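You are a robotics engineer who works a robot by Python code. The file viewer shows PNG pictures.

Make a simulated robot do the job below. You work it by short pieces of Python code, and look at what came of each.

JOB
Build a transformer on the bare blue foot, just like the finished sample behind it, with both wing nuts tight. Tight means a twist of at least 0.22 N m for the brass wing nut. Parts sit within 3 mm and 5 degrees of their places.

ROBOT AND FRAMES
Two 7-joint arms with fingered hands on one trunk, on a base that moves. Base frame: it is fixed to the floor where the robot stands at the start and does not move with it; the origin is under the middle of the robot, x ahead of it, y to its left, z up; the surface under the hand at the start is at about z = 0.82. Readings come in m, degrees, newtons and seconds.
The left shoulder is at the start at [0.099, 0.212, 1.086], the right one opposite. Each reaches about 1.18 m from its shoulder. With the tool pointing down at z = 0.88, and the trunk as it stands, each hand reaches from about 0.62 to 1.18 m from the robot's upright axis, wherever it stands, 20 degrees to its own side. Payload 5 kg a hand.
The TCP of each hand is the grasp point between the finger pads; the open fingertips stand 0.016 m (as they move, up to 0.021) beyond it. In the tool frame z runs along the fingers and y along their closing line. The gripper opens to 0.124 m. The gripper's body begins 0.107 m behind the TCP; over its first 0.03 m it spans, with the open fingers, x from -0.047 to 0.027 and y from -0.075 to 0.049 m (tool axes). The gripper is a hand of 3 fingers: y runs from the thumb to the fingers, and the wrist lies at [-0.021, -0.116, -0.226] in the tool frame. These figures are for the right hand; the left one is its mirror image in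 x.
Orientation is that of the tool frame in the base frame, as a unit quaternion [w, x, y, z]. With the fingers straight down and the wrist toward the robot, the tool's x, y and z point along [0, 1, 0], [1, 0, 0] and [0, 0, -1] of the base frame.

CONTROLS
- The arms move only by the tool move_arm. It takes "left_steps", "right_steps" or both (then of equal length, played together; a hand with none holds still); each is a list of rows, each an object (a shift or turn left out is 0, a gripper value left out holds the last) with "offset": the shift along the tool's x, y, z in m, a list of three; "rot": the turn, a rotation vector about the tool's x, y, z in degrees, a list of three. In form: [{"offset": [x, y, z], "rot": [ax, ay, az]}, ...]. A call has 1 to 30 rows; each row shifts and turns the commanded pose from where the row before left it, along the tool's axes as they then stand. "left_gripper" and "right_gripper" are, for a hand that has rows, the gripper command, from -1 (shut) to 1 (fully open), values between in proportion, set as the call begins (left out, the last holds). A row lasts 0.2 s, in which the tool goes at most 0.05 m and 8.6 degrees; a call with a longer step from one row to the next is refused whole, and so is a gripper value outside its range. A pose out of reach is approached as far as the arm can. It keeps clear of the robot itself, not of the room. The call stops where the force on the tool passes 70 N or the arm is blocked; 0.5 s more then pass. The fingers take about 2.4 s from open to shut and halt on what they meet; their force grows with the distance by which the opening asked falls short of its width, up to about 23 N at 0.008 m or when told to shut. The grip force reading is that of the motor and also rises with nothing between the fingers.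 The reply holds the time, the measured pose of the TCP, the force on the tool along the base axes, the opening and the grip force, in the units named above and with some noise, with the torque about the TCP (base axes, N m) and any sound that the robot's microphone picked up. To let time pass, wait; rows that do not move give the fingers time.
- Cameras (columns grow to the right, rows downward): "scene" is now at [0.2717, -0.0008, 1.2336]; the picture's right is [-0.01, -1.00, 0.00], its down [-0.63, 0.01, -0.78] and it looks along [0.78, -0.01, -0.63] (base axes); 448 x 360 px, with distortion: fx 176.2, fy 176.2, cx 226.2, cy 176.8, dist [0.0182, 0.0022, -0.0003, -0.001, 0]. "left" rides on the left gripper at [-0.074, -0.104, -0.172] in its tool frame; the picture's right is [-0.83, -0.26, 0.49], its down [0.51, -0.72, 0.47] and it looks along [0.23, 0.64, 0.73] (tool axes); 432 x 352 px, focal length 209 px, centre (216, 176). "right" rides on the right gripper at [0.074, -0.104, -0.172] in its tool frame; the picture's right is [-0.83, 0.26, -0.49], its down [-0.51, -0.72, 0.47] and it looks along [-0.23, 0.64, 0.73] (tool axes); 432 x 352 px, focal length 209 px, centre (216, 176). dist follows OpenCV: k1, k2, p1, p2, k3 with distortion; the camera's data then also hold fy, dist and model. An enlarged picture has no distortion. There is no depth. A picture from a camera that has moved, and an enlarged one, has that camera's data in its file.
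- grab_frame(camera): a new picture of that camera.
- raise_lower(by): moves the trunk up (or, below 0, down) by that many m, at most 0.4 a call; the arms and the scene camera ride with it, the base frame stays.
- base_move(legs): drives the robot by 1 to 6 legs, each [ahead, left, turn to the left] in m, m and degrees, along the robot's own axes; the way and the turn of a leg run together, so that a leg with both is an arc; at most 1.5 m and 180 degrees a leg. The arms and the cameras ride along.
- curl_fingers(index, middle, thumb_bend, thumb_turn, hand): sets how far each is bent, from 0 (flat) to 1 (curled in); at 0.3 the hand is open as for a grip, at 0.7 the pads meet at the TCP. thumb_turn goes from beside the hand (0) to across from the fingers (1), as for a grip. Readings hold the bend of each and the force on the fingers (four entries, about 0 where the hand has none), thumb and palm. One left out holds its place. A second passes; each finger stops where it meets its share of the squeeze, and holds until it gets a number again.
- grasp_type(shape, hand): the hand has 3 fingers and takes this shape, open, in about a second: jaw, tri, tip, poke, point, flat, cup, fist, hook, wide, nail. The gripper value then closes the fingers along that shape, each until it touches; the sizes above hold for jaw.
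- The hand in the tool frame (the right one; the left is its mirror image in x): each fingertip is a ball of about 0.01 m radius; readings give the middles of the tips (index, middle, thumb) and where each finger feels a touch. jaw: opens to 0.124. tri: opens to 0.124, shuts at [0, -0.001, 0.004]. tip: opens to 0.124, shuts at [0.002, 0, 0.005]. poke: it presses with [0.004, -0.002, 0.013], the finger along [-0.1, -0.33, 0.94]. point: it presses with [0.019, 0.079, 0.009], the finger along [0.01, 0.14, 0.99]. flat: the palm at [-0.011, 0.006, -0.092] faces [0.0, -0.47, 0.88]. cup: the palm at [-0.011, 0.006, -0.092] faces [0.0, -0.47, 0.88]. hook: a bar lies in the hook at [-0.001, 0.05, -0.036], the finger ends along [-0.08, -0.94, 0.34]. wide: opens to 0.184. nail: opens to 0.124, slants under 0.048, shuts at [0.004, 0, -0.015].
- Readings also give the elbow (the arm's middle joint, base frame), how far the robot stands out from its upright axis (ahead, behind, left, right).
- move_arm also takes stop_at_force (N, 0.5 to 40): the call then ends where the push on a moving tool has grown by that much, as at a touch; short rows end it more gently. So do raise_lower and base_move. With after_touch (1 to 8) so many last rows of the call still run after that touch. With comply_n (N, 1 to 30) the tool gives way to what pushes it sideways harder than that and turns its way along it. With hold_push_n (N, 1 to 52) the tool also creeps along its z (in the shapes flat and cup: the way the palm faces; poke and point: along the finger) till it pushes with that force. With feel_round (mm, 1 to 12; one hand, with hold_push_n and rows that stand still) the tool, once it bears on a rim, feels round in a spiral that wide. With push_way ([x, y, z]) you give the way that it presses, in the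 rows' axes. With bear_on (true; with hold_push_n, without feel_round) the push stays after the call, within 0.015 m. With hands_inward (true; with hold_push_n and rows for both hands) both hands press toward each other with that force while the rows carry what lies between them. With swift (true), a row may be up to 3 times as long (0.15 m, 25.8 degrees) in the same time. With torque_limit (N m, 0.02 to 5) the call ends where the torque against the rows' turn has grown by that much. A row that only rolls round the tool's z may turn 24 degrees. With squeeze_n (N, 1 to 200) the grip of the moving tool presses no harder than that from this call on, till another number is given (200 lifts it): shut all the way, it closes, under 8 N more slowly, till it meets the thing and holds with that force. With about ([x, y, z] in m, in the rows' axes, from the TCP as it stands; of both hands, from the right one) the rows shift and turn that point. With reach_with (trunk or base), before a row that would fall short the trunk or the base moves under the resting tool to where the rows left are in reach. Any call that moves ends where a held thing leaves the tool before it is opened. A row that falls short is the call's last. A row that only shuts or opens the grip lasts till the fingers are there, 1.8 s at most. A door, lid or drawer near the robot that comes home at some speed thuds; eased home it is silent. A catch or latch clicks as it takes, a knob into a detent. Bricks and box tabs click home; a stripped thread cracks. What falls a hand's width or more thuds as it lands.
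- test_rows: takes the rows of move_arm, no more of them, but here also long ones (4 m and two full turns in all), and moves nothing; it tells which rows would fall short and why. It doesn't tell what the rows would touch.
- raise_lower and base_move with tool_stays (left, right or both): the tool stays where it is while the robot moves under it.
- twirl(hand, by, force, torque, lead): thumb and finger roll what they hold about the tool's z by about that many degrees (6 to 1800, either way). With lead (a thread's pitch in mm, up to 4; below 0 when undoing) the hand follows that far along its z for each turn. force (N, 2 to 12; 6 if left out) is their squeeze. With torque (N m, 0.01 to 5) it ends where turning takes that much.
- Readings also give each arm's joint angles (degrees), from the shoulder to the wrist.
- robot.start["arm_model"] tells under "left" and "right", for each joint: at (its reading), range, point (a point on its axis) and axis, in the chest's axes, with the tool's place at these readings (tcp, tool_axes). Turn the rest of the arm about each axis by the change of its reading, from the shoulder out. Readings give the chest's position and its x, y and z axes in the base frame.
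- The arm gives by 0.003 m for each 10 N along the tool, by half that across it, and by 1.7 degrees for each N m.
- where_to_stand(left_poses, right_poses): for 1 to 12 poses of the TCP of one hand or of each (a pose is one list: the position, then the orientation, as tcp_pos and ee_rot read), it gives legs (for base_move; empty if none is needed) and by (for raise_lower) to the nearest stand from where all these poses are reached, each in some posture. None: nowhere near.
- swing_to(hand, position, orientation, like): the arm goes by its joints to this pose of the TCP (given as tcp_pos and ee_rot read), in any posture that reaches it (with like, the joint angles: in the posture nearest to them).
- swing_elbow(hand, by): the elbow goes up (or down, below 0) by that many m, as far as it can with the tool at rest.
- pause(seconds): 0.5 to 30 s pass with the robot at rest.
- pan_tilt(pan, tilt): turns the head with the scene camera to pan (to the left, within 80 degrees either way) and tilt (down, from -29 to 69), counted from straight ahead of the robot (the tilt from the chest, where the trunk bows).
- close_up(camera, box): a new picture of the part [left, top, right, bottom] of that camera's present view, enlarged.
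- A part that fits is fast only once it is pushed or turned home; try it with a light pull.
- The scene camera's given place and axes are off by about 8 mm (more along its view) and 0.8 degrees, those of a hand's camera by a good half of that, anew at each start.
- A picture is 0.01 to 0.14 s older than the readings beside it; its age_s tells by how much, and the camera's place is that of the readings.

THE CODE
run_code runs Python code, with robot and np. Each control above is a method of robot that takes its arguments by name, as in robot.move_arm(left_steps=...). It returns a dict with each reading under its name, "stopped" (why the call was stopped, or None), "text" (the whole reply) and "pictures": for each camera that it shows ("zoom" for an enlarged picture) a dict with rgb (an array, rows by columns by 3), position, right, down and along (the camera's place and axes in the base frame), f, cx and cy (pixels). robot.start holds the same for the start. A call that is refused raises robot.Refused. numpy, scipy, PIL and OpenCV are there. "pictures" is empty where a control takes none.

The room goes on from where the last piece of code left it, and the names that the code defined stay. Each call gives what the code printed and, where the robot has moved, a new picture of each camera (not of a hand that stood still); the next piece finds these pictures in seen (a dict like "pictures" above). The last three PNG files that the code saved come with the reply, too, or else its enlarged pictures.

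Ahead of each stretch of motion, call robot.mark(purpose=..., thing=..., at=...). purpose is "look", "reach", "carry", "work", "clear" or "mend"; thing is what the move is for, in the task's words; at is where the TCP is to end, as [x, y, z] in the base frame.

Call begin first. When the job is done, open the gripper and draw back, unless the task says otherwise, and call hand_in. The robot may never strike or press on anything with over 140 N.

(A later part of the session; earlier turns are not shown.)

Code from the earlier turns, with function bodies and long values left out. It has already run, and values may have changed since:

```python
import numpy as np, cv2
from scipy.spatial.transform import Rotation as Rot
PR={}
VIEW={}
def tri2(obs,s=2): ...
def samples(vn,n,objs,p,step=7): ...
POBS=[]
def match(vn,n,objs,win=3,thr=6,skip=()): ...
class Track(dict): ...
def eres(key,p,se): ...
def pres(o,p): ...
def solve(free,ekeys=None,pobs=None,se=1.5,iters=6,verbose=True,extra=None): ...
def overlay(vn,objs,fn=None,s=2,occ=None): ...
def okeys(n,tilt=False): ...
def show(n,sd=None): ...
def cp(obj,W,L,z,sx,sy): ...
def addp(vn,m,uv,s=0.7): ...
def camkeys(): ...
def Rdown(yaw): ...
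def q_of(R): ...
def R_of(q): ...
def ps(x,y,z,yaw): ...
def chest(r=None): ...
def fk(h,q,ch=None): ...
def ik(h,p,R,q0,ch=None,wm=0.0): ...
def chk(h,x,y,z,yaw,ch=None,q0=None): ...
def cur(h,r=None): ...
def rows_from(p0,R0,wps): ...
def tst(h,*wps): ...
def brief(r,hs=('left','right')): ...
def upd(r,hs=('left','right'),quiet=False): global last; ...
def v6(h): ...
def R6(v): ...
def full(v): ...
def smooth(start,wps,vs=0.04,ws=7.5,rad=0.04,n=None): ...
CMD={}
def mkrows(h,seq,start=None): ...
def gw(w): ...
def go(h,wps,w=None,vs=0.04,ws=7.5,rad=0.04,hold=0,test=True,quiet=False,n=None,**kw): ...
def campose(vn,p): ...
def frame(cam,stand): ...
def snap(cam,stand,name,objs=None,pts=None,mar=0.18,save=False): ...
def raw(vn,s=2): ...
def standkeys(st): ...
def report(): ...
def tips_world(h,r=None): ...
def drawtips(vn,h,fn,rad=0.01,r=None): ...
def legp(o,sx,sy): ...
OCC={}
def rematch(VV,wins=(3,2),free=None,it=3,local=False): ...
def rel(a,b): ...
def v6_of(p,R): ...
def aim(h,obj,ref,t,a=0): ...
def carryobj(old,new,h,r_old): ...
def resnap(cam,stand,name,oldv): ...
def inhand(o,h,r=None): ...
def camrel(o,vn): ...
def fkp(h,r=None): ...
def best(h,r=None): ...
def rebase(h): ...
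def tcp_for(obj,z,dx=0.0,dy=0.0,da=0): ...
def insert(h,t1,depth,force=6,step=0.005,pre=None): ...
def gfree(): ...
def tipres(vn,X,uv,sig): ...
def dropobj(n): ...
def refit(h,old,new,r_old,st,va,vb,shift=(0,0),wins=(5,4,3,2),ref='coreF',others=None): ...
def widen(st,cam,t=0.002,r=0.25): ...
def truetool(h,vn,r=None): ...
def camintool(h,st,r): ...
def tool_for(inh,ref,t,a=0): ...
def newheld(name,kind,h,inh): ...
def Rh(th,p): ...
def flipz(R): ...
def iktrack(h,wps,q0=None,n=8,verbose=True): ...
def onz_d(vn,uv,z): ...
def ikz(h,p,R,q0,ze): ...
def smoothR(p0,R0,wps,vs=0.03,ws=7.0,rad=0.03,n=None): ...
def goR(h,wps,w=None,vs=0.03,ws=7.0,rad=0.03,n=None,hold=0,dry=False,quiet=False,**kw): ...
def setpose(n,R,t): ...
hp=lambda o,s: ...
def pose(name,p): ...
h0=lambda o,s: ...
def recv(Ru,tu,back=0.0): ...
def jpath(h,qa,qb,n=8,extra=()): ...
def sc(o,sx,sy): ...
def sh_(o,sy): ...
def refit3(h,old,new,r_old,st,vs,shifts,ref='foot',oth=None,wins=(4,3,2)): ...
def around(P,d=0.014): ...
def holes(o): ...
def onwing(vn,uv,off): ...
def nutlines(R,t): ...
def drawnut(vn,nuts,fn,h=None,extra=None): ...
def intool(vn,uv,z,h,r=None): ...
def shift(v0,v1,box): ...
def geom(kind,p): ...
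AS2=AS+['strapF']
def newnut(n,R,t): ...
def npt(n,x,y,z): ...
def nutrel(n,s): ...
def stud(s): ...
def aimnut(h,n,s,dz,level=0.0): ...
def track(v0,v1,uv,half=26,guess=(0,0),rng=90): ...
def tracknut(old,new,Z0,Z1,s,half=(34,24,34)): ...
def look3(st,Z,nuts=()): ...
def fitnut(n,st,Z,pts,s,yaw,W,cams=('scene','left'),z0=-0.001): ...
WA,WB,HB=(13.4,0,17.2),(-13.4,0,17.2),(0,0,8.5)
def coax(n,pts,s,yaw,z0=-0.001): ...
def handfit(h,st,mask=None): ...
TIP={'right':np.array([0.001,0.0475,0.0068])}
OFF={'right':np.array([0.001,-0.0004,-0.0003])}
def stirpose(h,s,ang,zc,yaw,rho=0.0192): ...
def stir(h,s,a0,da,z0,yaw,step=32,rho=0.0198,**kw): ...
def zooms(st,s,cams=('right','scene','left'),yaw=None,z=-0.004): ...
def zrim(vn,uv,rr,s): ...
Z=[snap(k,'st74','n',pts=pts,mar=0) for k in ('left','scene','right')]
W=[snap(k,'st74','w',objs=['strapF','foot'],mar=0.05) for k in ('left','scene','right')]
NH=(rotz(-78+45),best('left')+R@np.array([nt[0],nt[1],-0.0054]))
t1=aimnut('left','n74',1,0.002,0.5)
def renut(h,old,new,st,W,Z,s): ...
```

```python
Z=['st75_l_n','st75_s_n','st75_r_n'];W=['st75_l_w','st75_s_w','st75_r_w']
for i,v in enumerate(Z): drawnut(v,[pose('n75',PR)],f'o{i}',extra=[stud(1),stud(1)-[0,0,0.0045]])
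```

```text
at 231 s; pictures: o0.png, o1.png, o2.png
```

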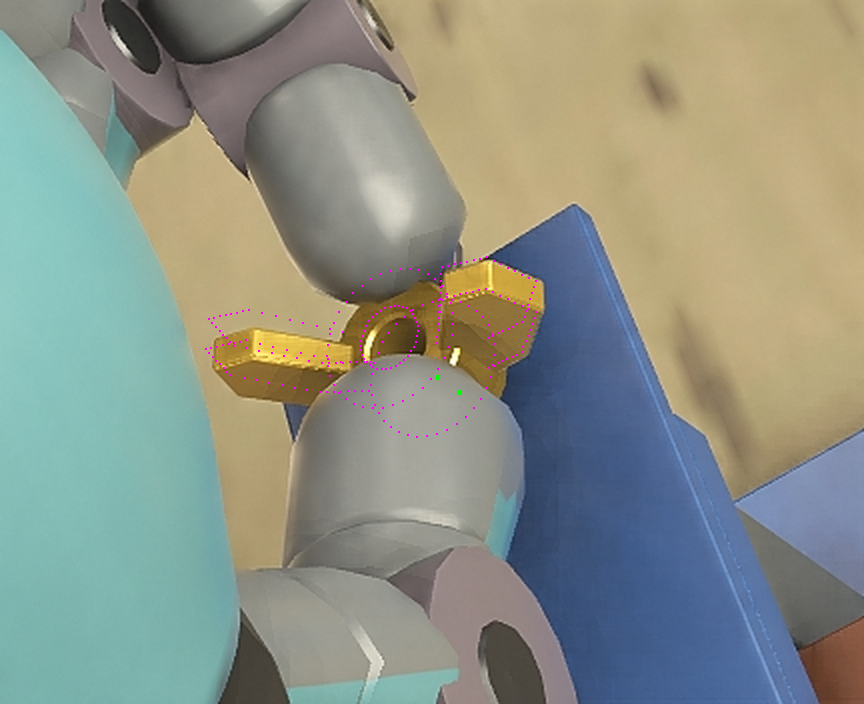

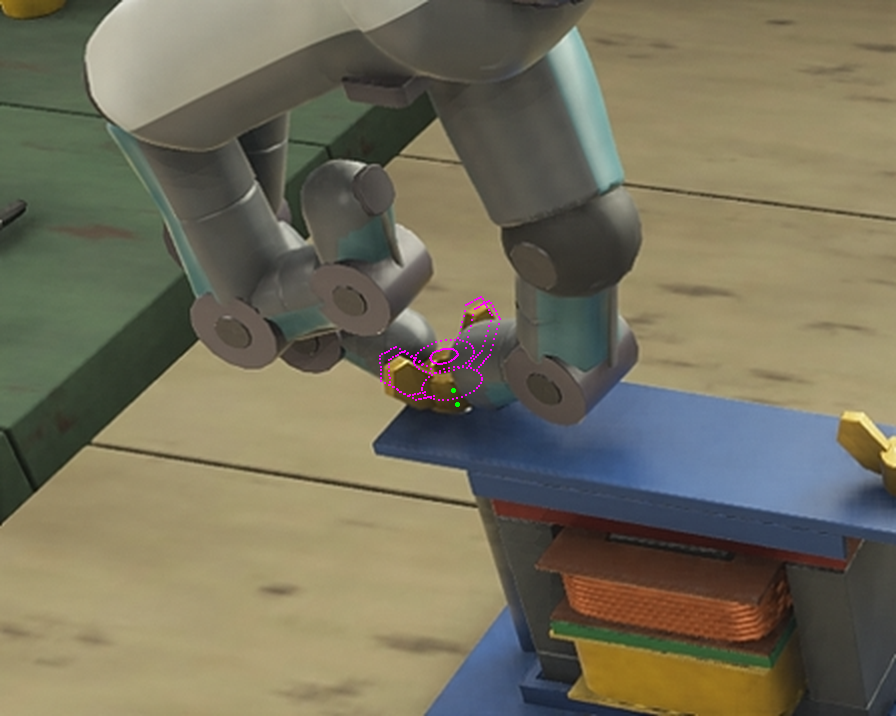

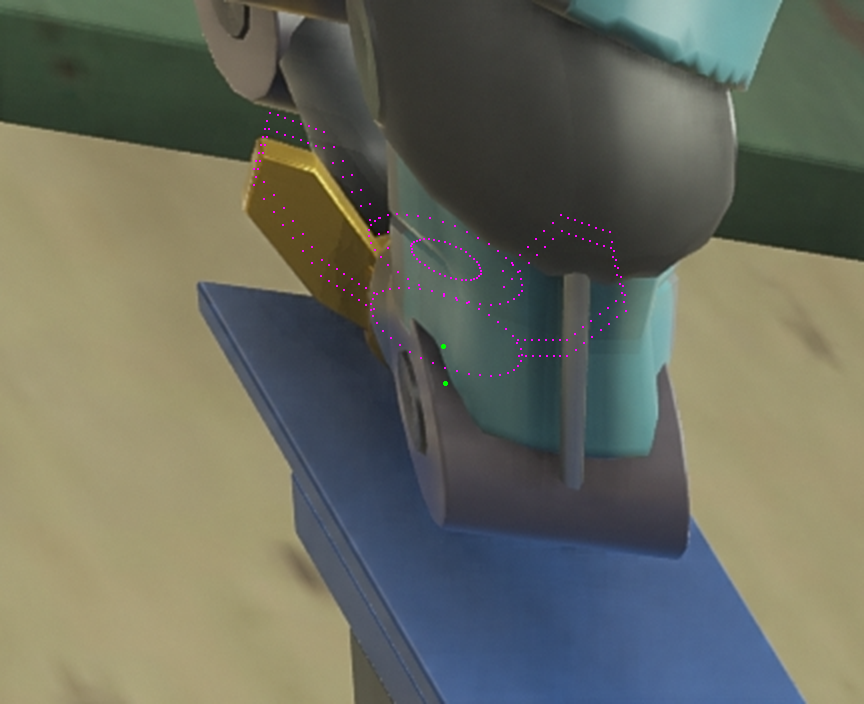

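```python
POBS[:]=[o for o in POBS if o[1]!='n75']
for v,L in ((Z[0],[(WA,(467,281)),(WB,(234,348)),(HB,(396,350))]),(Z[1],[(WB,(397,360)),(WA,(477,305))]),(Z[2],[(WB,(287,154))])):
    for P,uv in L: addp(v,npt('n75',*P),uv,1.0 if v!=Z[2] else 2.0)
solve(okeys('n75',True),ekeys=[],pobs=[o for o in POBS if o[1]=='n75'],iters=5);nutrel('n75',1)
p,R=truetool('left',Z[0]);ab=R.T@(stud(1)-p);print('stud tip in tool',np.round(ab*1000,2))
for i,v in enumerate(Z[:2]): drawnut(v,[pose('n75',PR)],f'o{i}')
```

```text
pt rms 0.6612288411226981
n75 base - stud tip (mm, base axes) [ 0.16 -0.91  0.41] tilt [0.7 2.4] yaw -30.0
stud tip in tool [-3.87 -3.7  -5.28]
at 231 s; pictures: o0.png, o1.png
```

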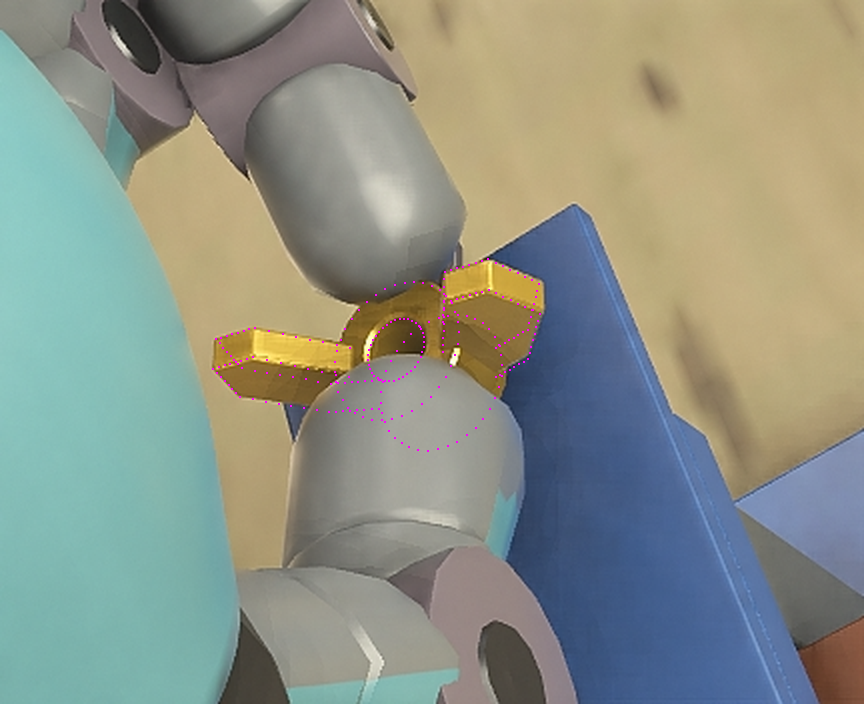

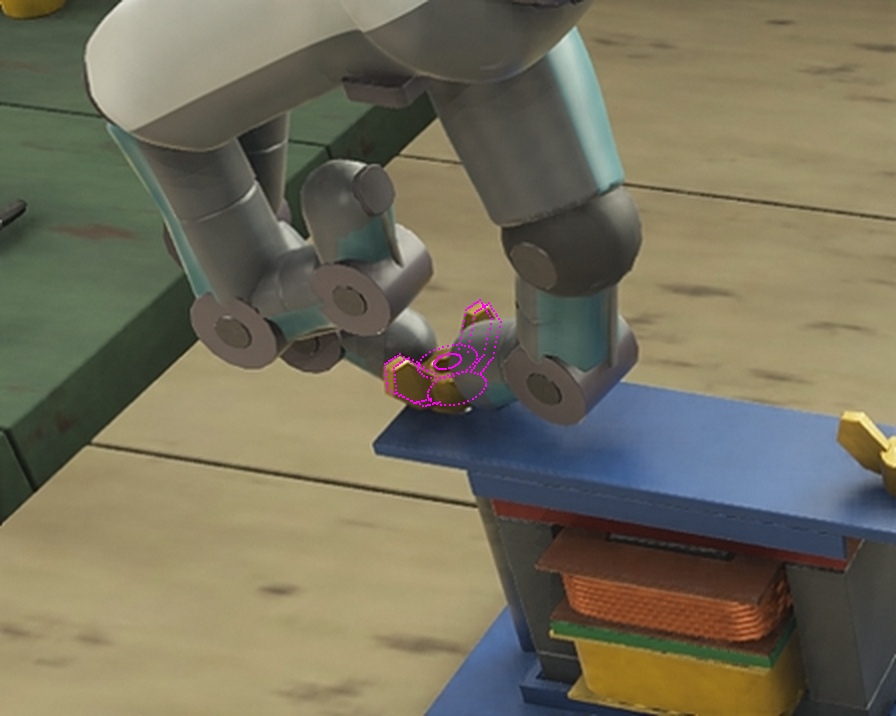

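```python
t1=CMD['left'].copy();t1[1]+=0.0003;t1[2]-=0.0008
r=insert('left',t1,0.003,force=2,step=0.0008)
def renut(h,old,new,st,W,Z,s):
    W2=[];Z2=[]
    for v in W: x=resnap(VIEW[v]['cam'],st,'w',v);OCC[x]=OCC[v];W2.append(x)
    for v in Z: x=resnap(VIEW[v]['cam'],st,'n',v);Z2.append(x)
    widen(st,'left');widen(st,'right',0.002,0.4)
    rematch({v:AS2 for v in W2},(14,12,10,8,6,4,3,2),free=standkeys(st),local=True)
    Rc0,tc0=campose(W[0],PR);Rc1,tc1=campose(W2[0],PR);Ro,to=pose(old,PR);Q=Rc1@Rc0.T
    newnut(new,Q@Ro,tc1+Q@(to-tc0));nutrel(new,s)
    tracknut(old,new,Z,Z2,s,half=(34,24,50))
    return W2,Z2
W,Z=renut('left','n75','n76','st76',W,Z,1)
```

```text
t 231.6 stopped: stopped in row 3 (left hand): the force on the tool changed by as much as was asked; the commanded pose now lies on the row's line, as far along as the tool got
  left [0.6275 0.2109 0.9129] yaw 75.07 tilt [0.4  0.41] F [-0.2, 0.5, -0.1] M [0.01, 0.03, 0.02] w 0.0086 g 5.8 ff [4.4, 0.0, 0.0, 0.0, 4.3, 0.0]
     tips [[-0.0054, 0.0123, -0.015], [0.0127, -0.0019, -0.0707], [-0.0039, -0.0173, -0.0173]] q [149.4, 39.7, -111.8, 113.4, 81.4, -107.6, 142.8]
  extra {'left_touch': [[-0.005, 0.0054, -0.0117], None, [-0.0042, -0.0102, -0.0135]], "left joints allow a turn about the tool's z of": [300.0, -50.0], 'stopped in row 3 (left hand)': "the force on the tool changed by as much as was asked; the commanded pose now lies on the row's line, as far along as the tool got"}
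fk [0.6272 0.2104 0.9138] best [0.6274 0.2102 0.9134]
edge med px 1.4794061173982702 n 1400
edge med px 0.8721877495416218 n 1396
edge med px 0.65210988753856 n 1401
edge med px 0.5273343947091691 n 1392
edge med px 0.4037866539690189 n 1386
edge med px 0.3227414780795943 n 1339
edge med px 0.29432346304809376 n 1333
edge med px 0.2707885842010024 n 1302
n76 base - stud tip (mm, base axes) [ 0.01 -1.16  0.2 ] tilt [0.7 2.4] yaw -30.0
left [-0.7 -2.7] 0.9 | left [-0.9 -2.5] 0.93 | left [-1.1 -1.4] 0.95 | scene [-5.9  0.1] 0.98 | scene [-5.7  0.2] 0.98 | right [ 0.8 -0.4] 0.96 | 
pt rms 0.9744773722395286
n76 base - stud tip (mm, base axes) [-0.12 -0.98  0.15] tilt [1.2 3. ] yaw -29.9
at 232 s; pictures: scene, o0.png, o1.png, o2.png
```

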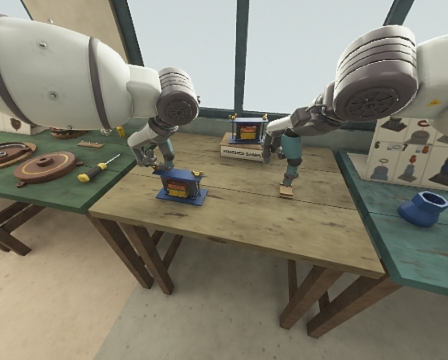

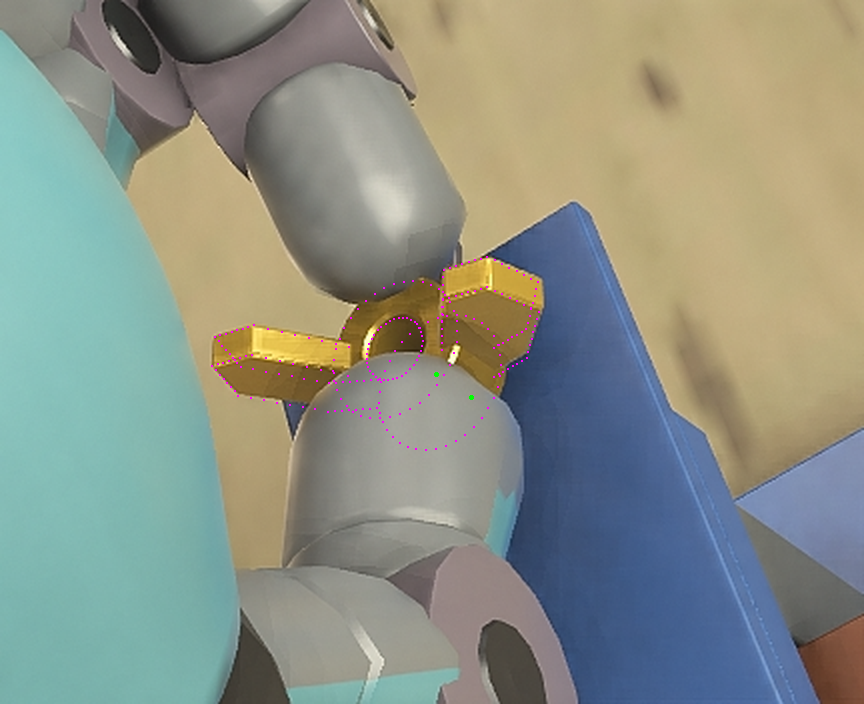

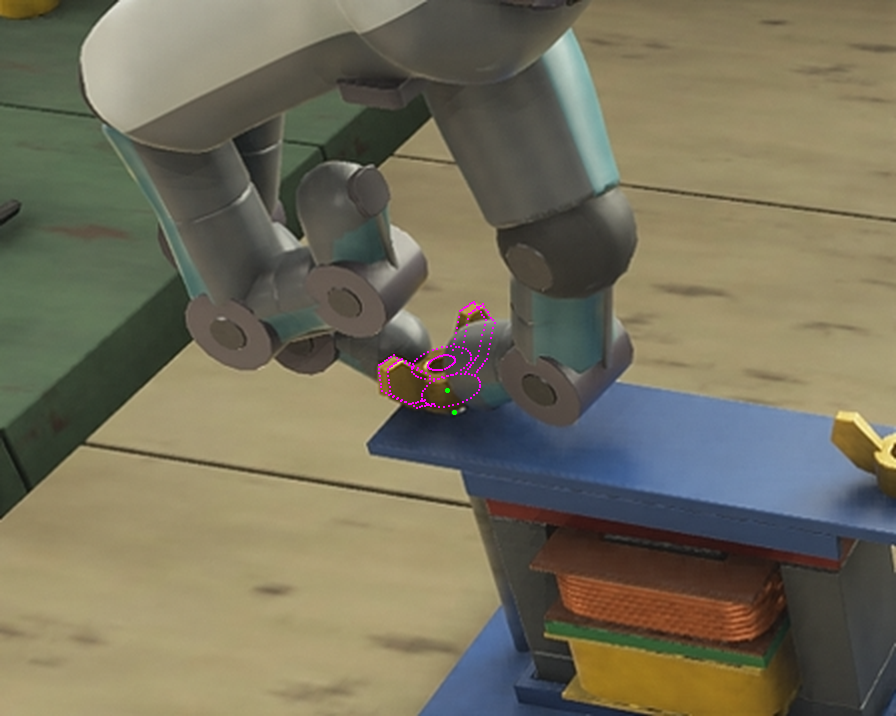

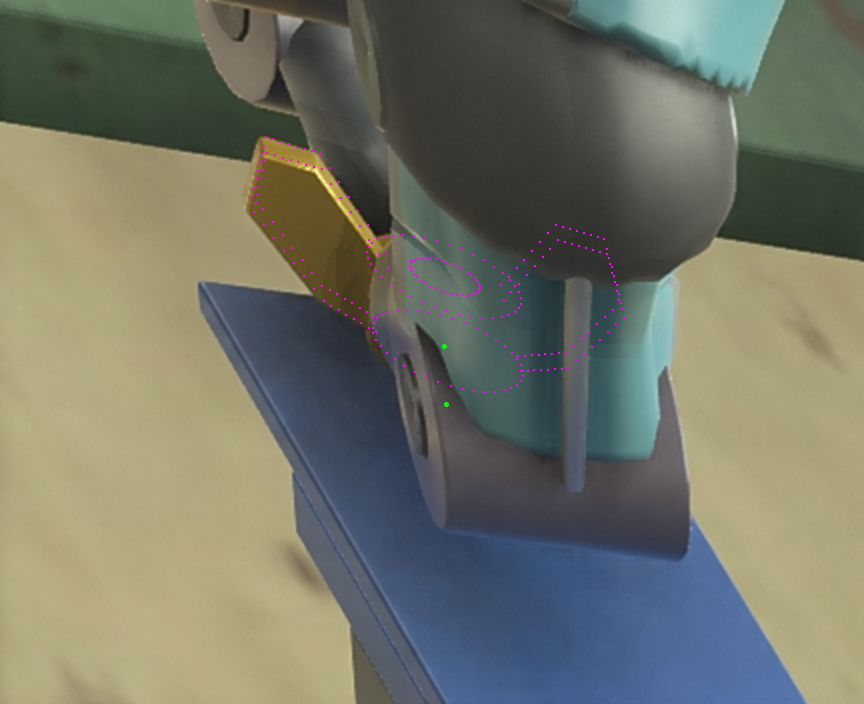

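```python
robot.mark(purpose='work',thing='wing nut',at=[float(x) for x in cur('left')[0]])
Rn=cur('left')[1];e=np.degrees(Rot.from_matrix(Rn.T@Rdown(75.07)).as_rotvec());print(e)
rows=[{'offset':[0,0,0],'rot':[float(e[0]),float(e[1]),4]}]+[{'offset':[0,0,0],'rot':[0,0,8.5]}]*12
r=upd(robot.move_arm(left_steps=rows,about=[-0.0042,-0.0030,-0.006],hold_push_n=2,torque_limit=0.15),('left',))
Z2=zooms('st77',1,cams=('left','scene','right'))
```

```text
[ 0.4989  0.2812 -0.0019]
t 234.7 stopped: None
  left [0.6345 0.2078 0.9149] yaw -31.02 tilt [0.51 0.03] F [-5.4, -1.8, 3.1] M [0.07, -0.05, 0.01] w 0.0085 g 6.0 ff [2.9, 0.0, 0.0, 0.0, 7.5, 0.0]
     tips [[-0.0054, 0.0123, -0.015], [0.0127, -0.0019, -0.0707], [-0.0054, -0.0177, -0.0171]] q [145.0, 63.2, -105.6, 118.8, 80.4, -53.4, 29.3]
  extra {'left_touch': [[-0.0041, 0.0042, -0.0103], None, [-0.0038, -0.0107, -0.0115]], "left joints allow a turn about the tool's z of": [190.0, -140.0]}
at 235 s; pictures: scene, left, o0.png, o1.png, o2.png
```

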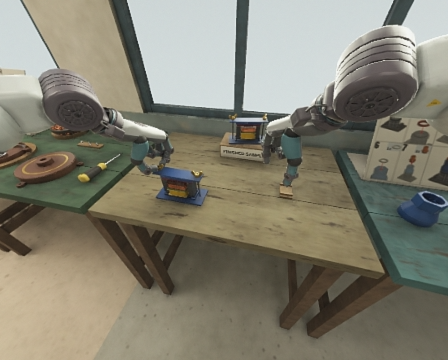

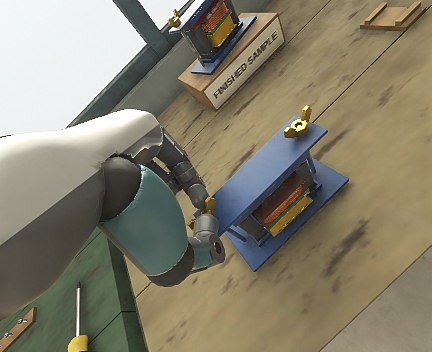

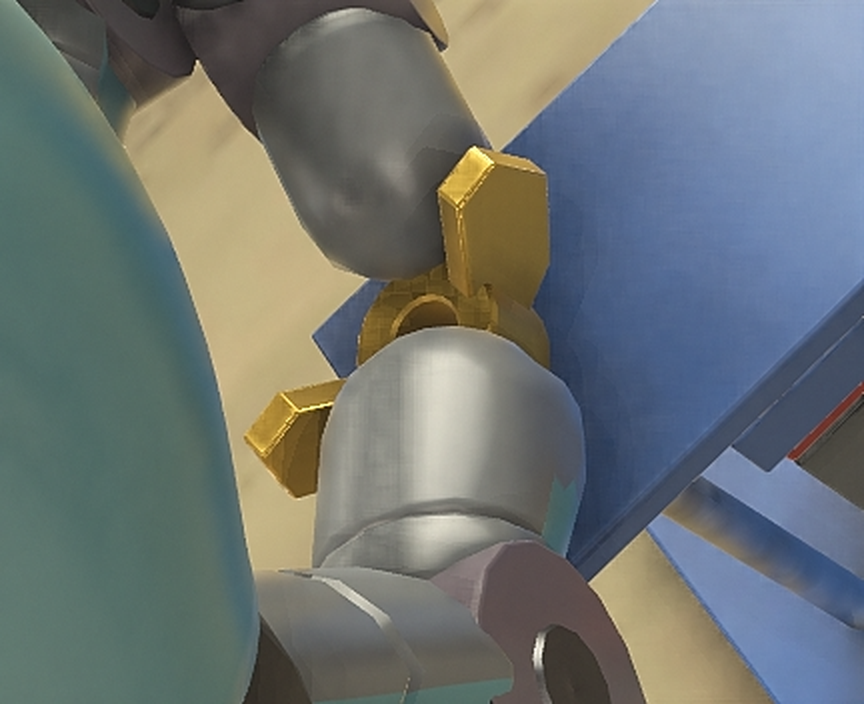

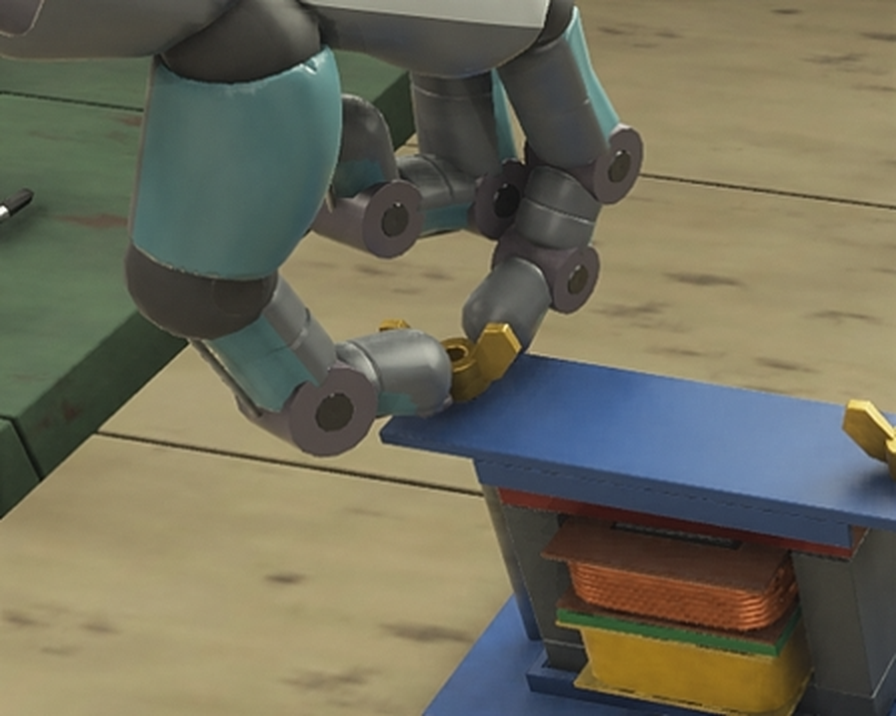

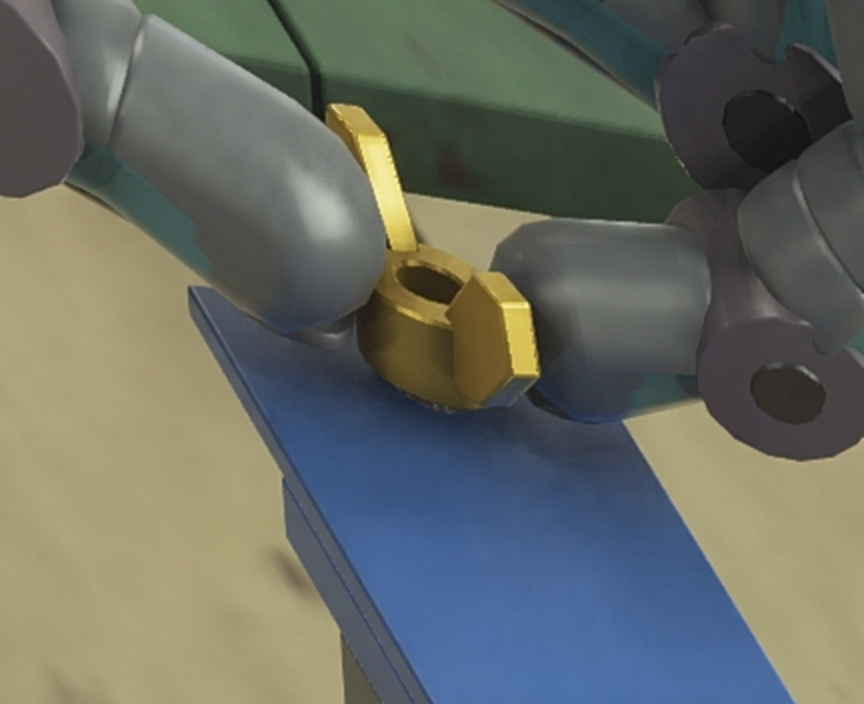

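```python
c=v6('left');c[:3]=best('left');CMD['left']=c.copy();print(c)
robot.mark(purpose='reach',thing='wing nut',at=[0.605,0.223,0.94])
seq=[c,c]+[c+np.r_[0,0,dz,0,0,0] for dz in (0.006,0.02,0.033)]
for s_ in seq[2:]: s_[4:]=0
r=upd(robot.move_arm(left_steps=mkrows('left',seq),left_gripper=gw(0.034),squeeze_n=200),('left',));CMD['left']=seq[-1].copy()
Z3=zooms('st78',1,cams=('left','scene','right'))
```

```text
[  0.6346   0.2079   0.9145 -31.0232   0.0261  -0.5121]
t 238.1 stopped: None
  left [0.6358 0.2099 0.9468] yaw -31.02 tilt [-0.2  -0.11] F [0.3, 1.0, -0.8] M [0.0, 0.02, 0.0] w 0.0338 g 0.0 ff [0.0, 0.0, 0.0, 0.1, 0.1, 0.0]
     tips [[-0.0043, 0.0268, -0.0154], [0.0125, -0.0048, -0.0574], [-0.0026, -0.0288, -0.0158]] q [146.6, 62.9, -103.1, 117.6, 84.6, -56.5, 27.3]
  extra {"left joints allow a turn about the tool's z of": [190.0, -160.0]}
at 238 s; pictures: scene, left, o0.png, o1.png, o2.png
```

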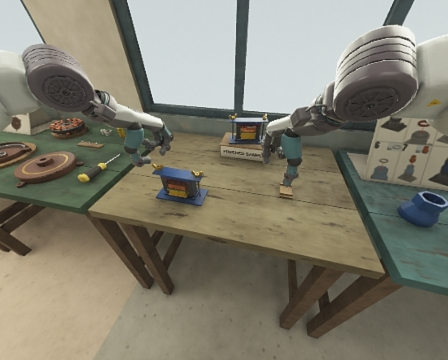

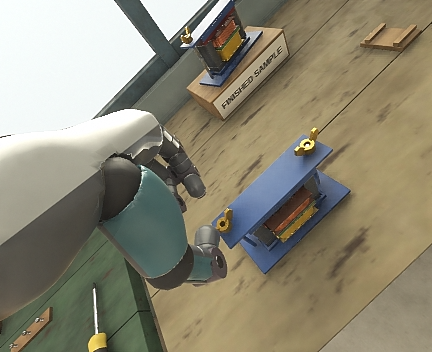

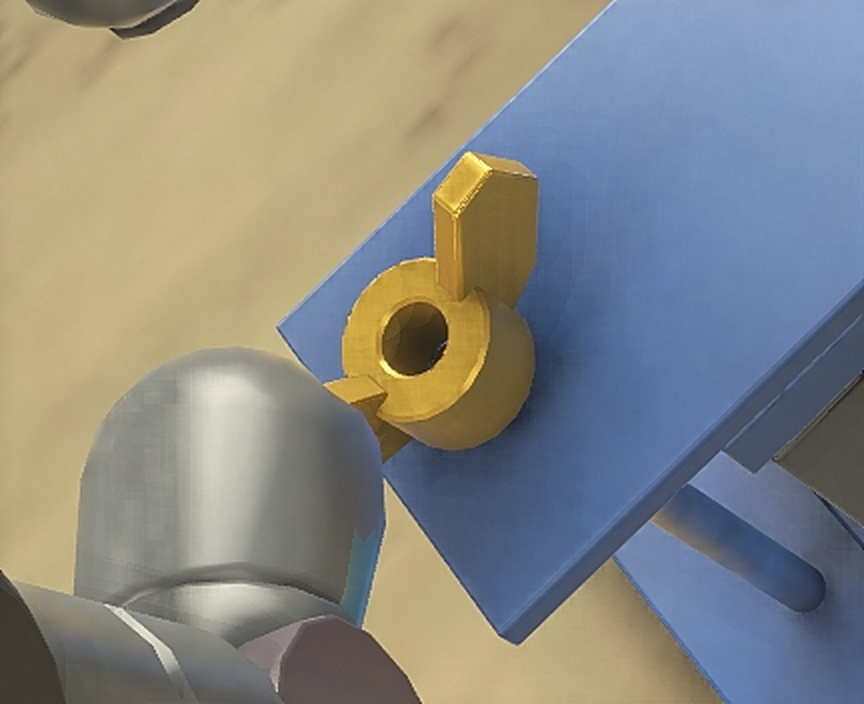

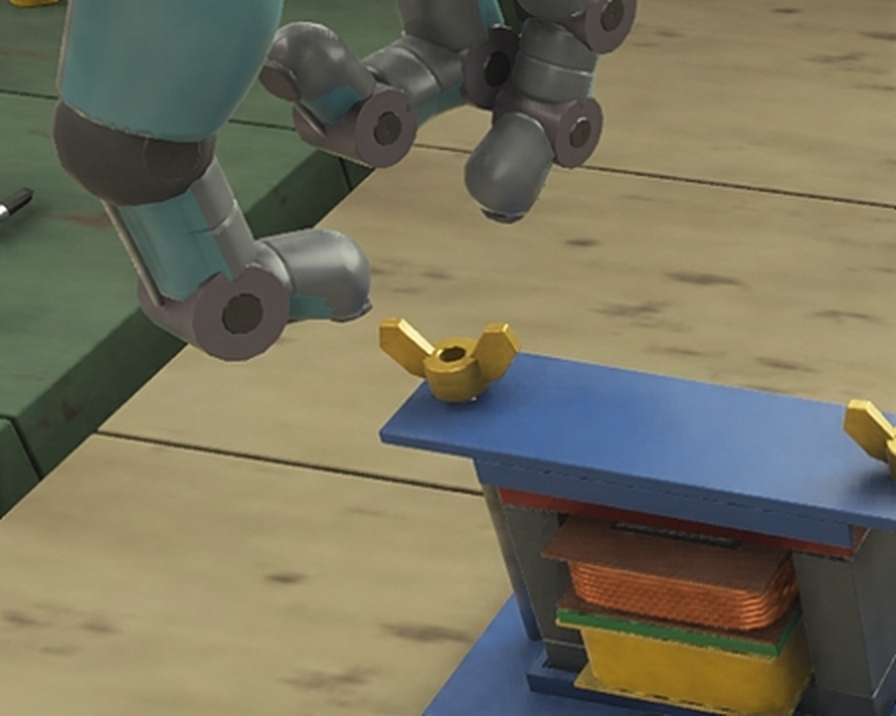

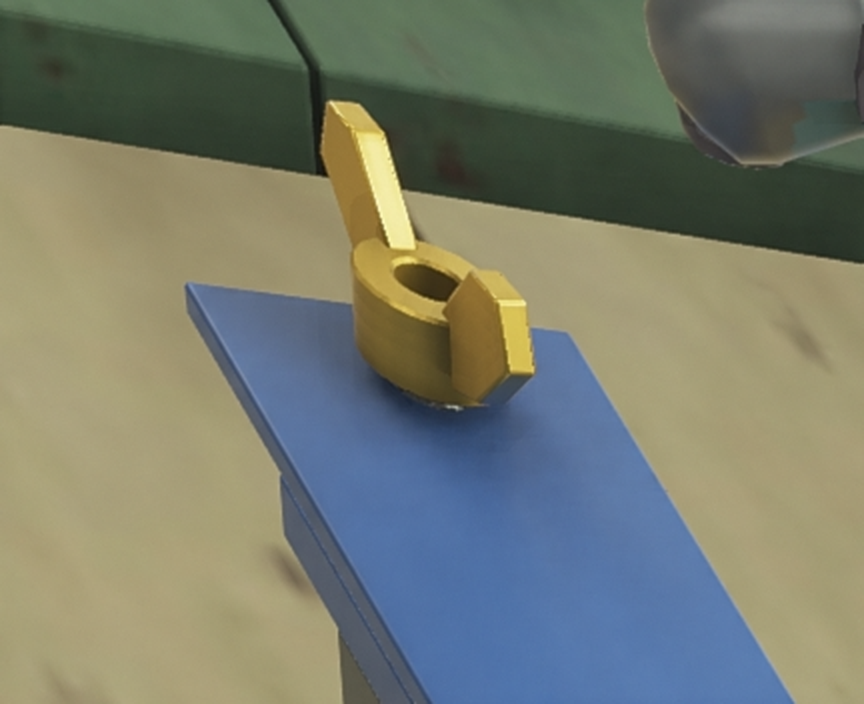

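```python
def standfit(st,cams=('left','scene','right'),strap=False):
    Ws=[snap(k,st,'w',objs=['strapF','foot'],mar=0.05) for k in cams]
    for v in Ws: OCC[v]=AS2
    for k in cams:
        if k!='scene': widen(st,k,0.002,0.35)
    fr=[k for k in standkeys(st) if k.split('.')[1] in cams]
    import io,contextlib
    with contextlib.redirect_stdout(io.StringIO()):
        rematch({v:AS2 for v in Ws},(14,12,10,8,6,4),free=fr,local=True)
        if strap: rematch({v:AS2 for v in Ws},(8,6,4,3),free=fr+okeys('strapF',True),local=True)
    rematch({v:AS2 for v in Ws},(2,),free=fr+(okeys('strapF',True) if strap else []),local=True)
    if strap: rel('strapF','foot');holes('strapF')
    return Ws
Ws=standfit('st78',strap=True)
zy=coax('n78',{Z3[0]:[(WA,(463,184)),(HB,(415,337))],Z3[1]:[(WB,(391,322)),(WA,(498,326)),(HB,(453,354))],Z3[2]:[(WB,(354,116)),(WA,(498,287)),(HB,(425,279))]},1,-85)
TIP['left']=np.array([-0.0005,0.0475,0.0065]);OFF['left']=np.array([0.0005,0.0003,-0.0003])
a0=zy[1]+75
t1=stirpose('left',1,a0,0.032,-31);print(t1)
r=go('left',[t1],w=0.075,n=4,hold=1)
print(np.round((tips_world('left')-stud(1))*1000,1))
Z4=zooms('st79',1,cams=('left','scene','right'))
Ws=standfit('st79');p,R=truetool('left',Ws[0]);print('true-cmd',np.round((p-CMD['left'][:3])*1000,1))
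zt=snap('left','st79','t',pts=around(tips_world('left')[0],0.02),mar=0);drawnut(zt,[pose('n78',PR)],'o0','left');drawnut(Z4[2],[pose('n78',PR)],'o2','left')
```

```text
edge med px 0.26691891478443497 n 1508
strapF in foot [-0.19 -0.23 79.05] rot [1.46 0.58 0.3 ]
hole 1 [-0.42 -0.46 -8.06]
hole -1 [  0.22  -0.42 -11.22]
n78 z -0.46 yaw -94.5 res [-3.8 -0.9 -4.7 -0.3  0.8  0.8 -2.4  1.4 -0.9 -0.9  3.2  3.4  0.7  0.4  5.4  1. ]
[  0.6069   0.2263   0.9571 -31.       0.       0.    ]
t 239.6 stopped: None
  left [0.6093 0.2275 0.9561] yaw -31.02 tilt [-0.26 -0.01] F [-0.6, -0.6, 0.0] M [0.01, -0.02, 0.0] w 0.0752 g 0.1 ff [0.0, 0.1, 0.1, 0.1, 0.0, 0.0]
     tips [[0.0003, 0.0482, 0.0043], [0.0125, -0.0048, -0.0574], [-0.0015, -0.0494, 0.0027]] q [148.0, 66.8, -103.0, 120.9, 85.7, -58.0, 26.4]
  extra {"left joints allow a turn about the tool's z of": [190.0, -150.0]}
  cmd-meas mm [-2.4 -1.2  1. ] [ 0.02  0.01 -0.26]
[[ 21.   -5.2  33.4]
 [-17.9  32.6  95.2]
 [-63.6  43.6  35.3]]
edge med px 0.2489074651696283 n 1553
true-cmd [ 1.7  1.1 -1.8]
at 240 s; pictures: scene, left, o1.png, o0.png, o2.png
```

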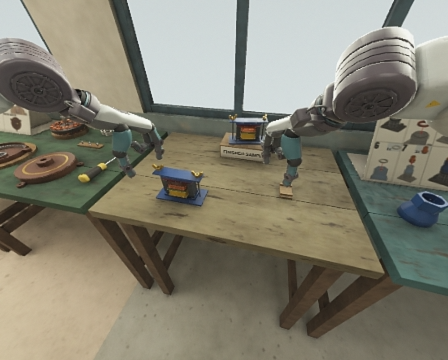

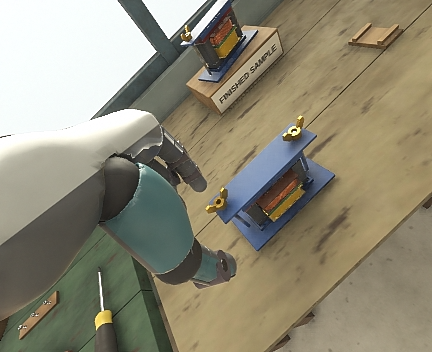

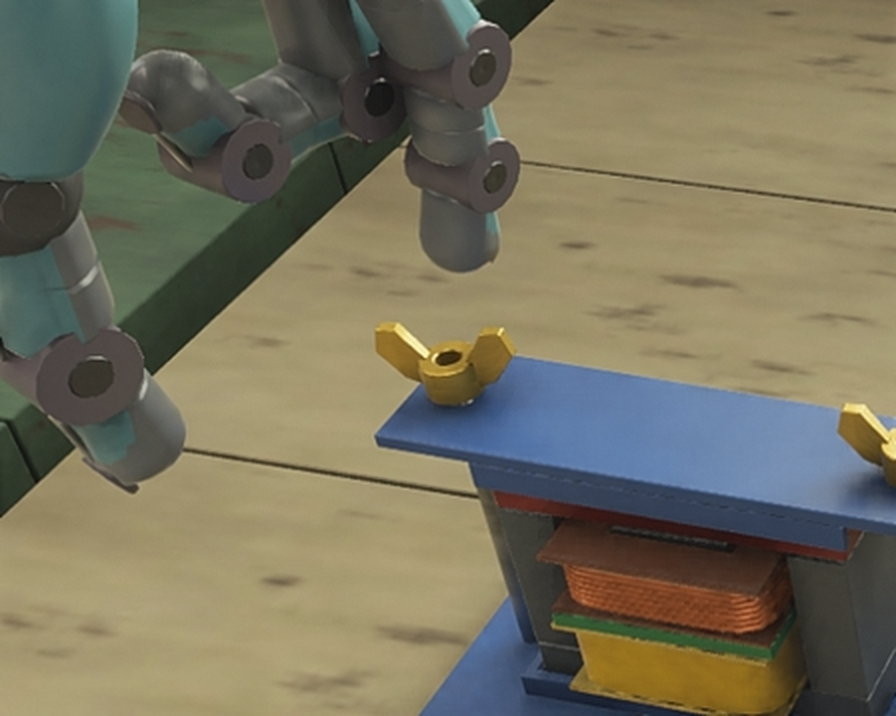

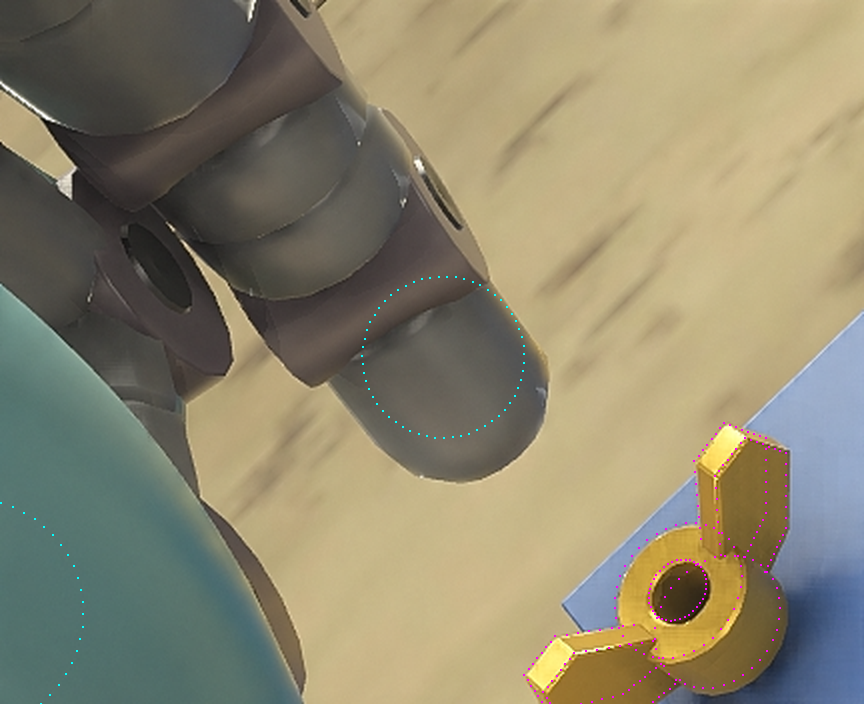

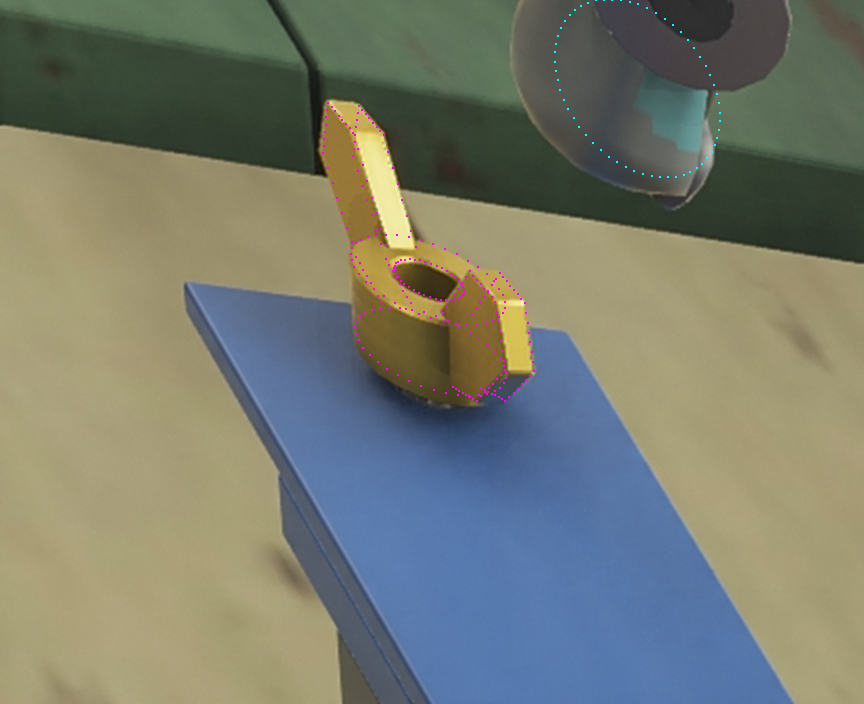

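```python
TIP['left']=np.array([-0.0005,0.0465,0.0058]);OFF['left']=np.array([0.0012,0.0008,-0.0008])
robot.mark(purpose='work',thing='wing nut',at=[float(x) for x in stirpose('left',1,-60,0.011,-31)[:3]])
zc=0.0128
seq=[stirpose('left',1,-18,0.023,-31,0.0195),stirpose('left',1,-18,0.0155,-31,0.0195),stirpose('left',1,-28,0.013,-31,0.019)]
angs=[-48]+list(np.linspace(-76,-780,24))
seq+=[stirpose('left',1,a_,zc+0.001*(a_+60)/360,-31,0.0186) for a_ in angs]
r=upd(robot.move_arm(left_steps=mkrows('left',seq)),('left',));CMD['left']=seq[-1].copy()
ang=-780;zc-=0.002
T=(tips_world('left')[0]-stud(1))*1000;print('tip',np.round(T,1),'ang %.1f rho %.1f'%(np.degrees(np.arctan2(T[1],T[0])),np.hypot(*T[:2])))
Z5=zooms('st80',1,cams=('left','scene','right'));Ws=standfit('st80',strap=True)
```

```text
t 245.8 stopped: None
  left [0.6001 0.2152 0.9336] yaw -31.08 tilt [-0.2  -0.11] F [1.8, 0.0, -0.5] M [-0.03, -0.07, 0.04] w 0.0777 g 0.3 ff [2.0, 0.0, 0.0, 0.0, 0.0, 0.0]
     tips [[-0.0006, 0.0508, 0.0041], [0.0125, -0.0048, -0.0574], [0.0006, -0.0481, 0.0042]] q [147.3, 66.5, -104.2, 123.0, 82.6, -56.7, 29.7]
  extra {'left_touch': [[-0.0043, 0.044, 0.0053], None, None], "left joints allow a turn about the tool's z of": [200.0, -140.0]}
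tip [ 13.5 -19.6  11.1] ang -55.5 rho 23.8
edge med px 0.25539371927955234 n 1514
strapF in foot [-0.3  -0.67 79.07] rot [1.42 0.55 0.33]
hole 1 [-0.57 -0.89 -8.08]
hole -1 [  0.13  -0.85 -11.17]
at 246 s; pictures: scene, left, o0.png, o1.png, o2.png
```

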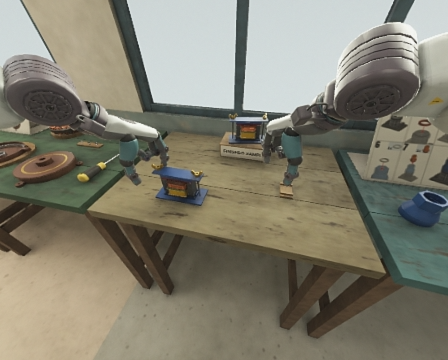

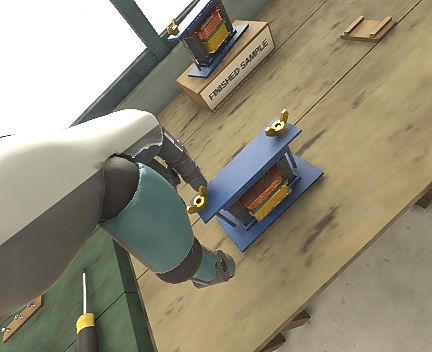

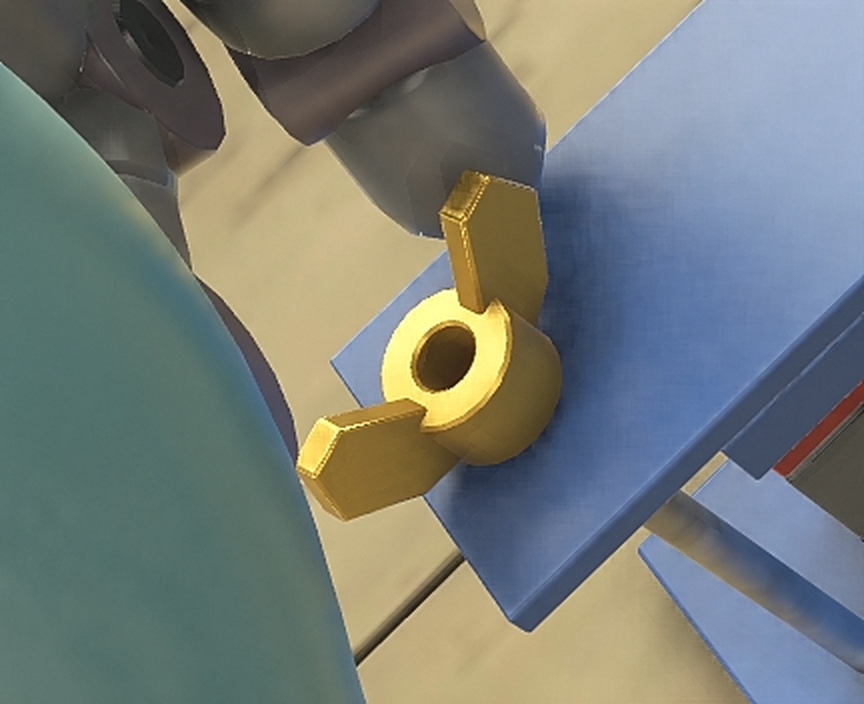

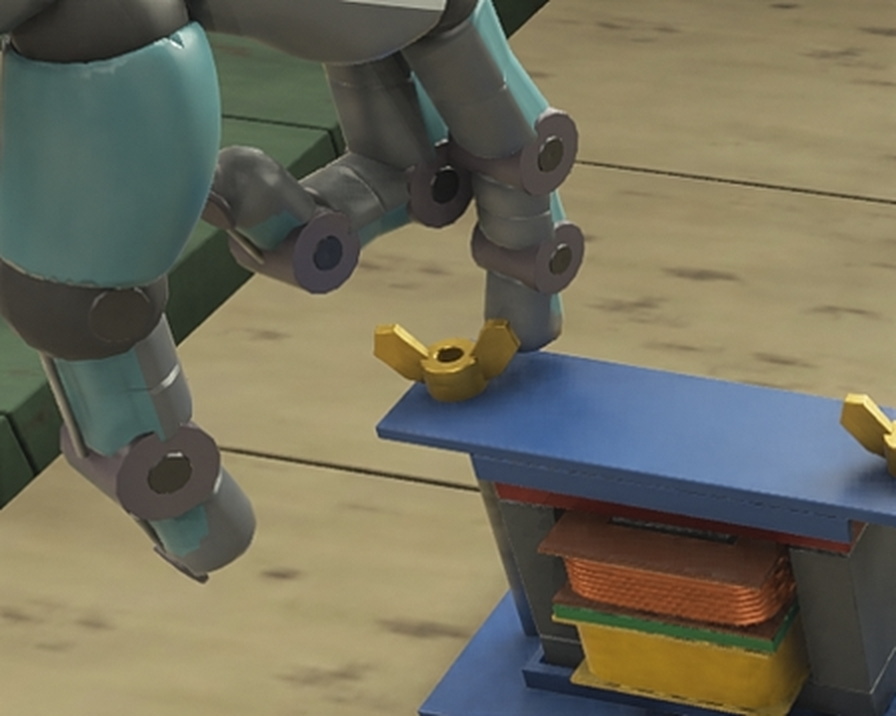

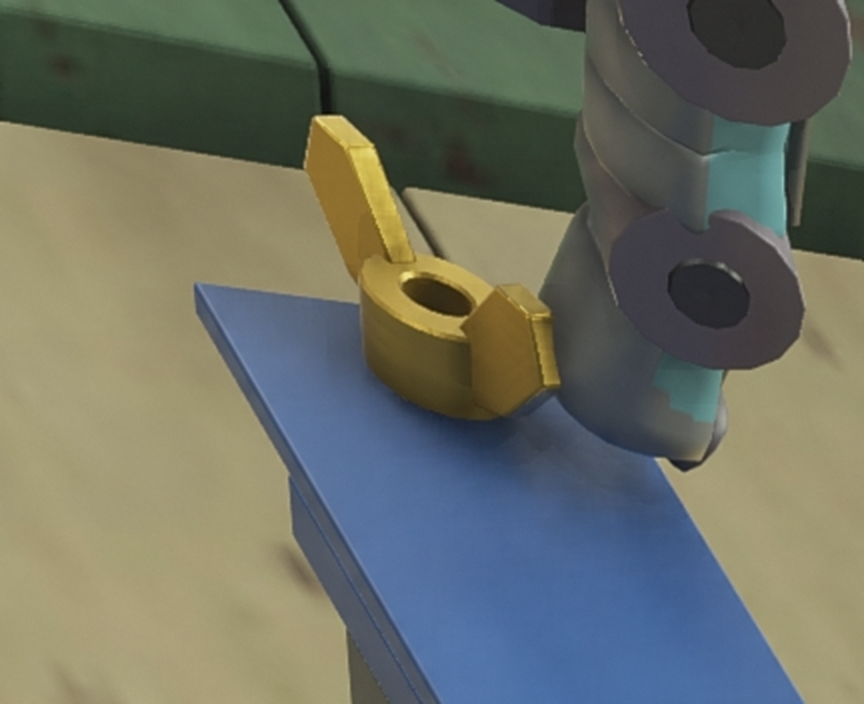

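```python
ang,zc=stir('left',1,ang,360,zc,-31,step=20,rho=0.0173,stop_at_force=6)
Z6=zooms('st81',1,cams=('left','scene','right'));Ws=standfit('st81',strap=True)
```

```text
t 251.4 stopped: None
  left [0.6009 0.2159 0.9326] yaw -30.92 tilt [-0.2  -0.11] F [2.4, 1.0, -1.0] M [0.0, 0.01, 0.12] w 0.078 g 0.0 ff [2.1, 0.0, 0.0, 0.0, 0.0, 0.1]
     tips [[-0.0005, 0.0487, 0.0049], [0.0125, -0.0048, -0.0574], [0.0006, -0.0481, 0.0042]] q [147.7, 66.6, -105.0, 123.0, 82.5, -56.3, 29.7]
  extra {'left_touch': [[-0.0051, 0.0425, 0.0041], None, None], "left joints allow a turn about the tool's z of": [200.0, -140.0]}
tip [ 12.6 -17.6   9.3] ang -54.4 rho 21.7
edge med px 0.2655598768554225 n 1539
strapF in foot [-0.22 -0.76 78.56] rot [0.98 0.51 0.33]
hole 1 [-0.51 -0.91 -9.07]
hole -1 [  0.2   -0.89 -11.19]
at 251 s; pictures: scene, o0.png, o1.png, o2.png
```

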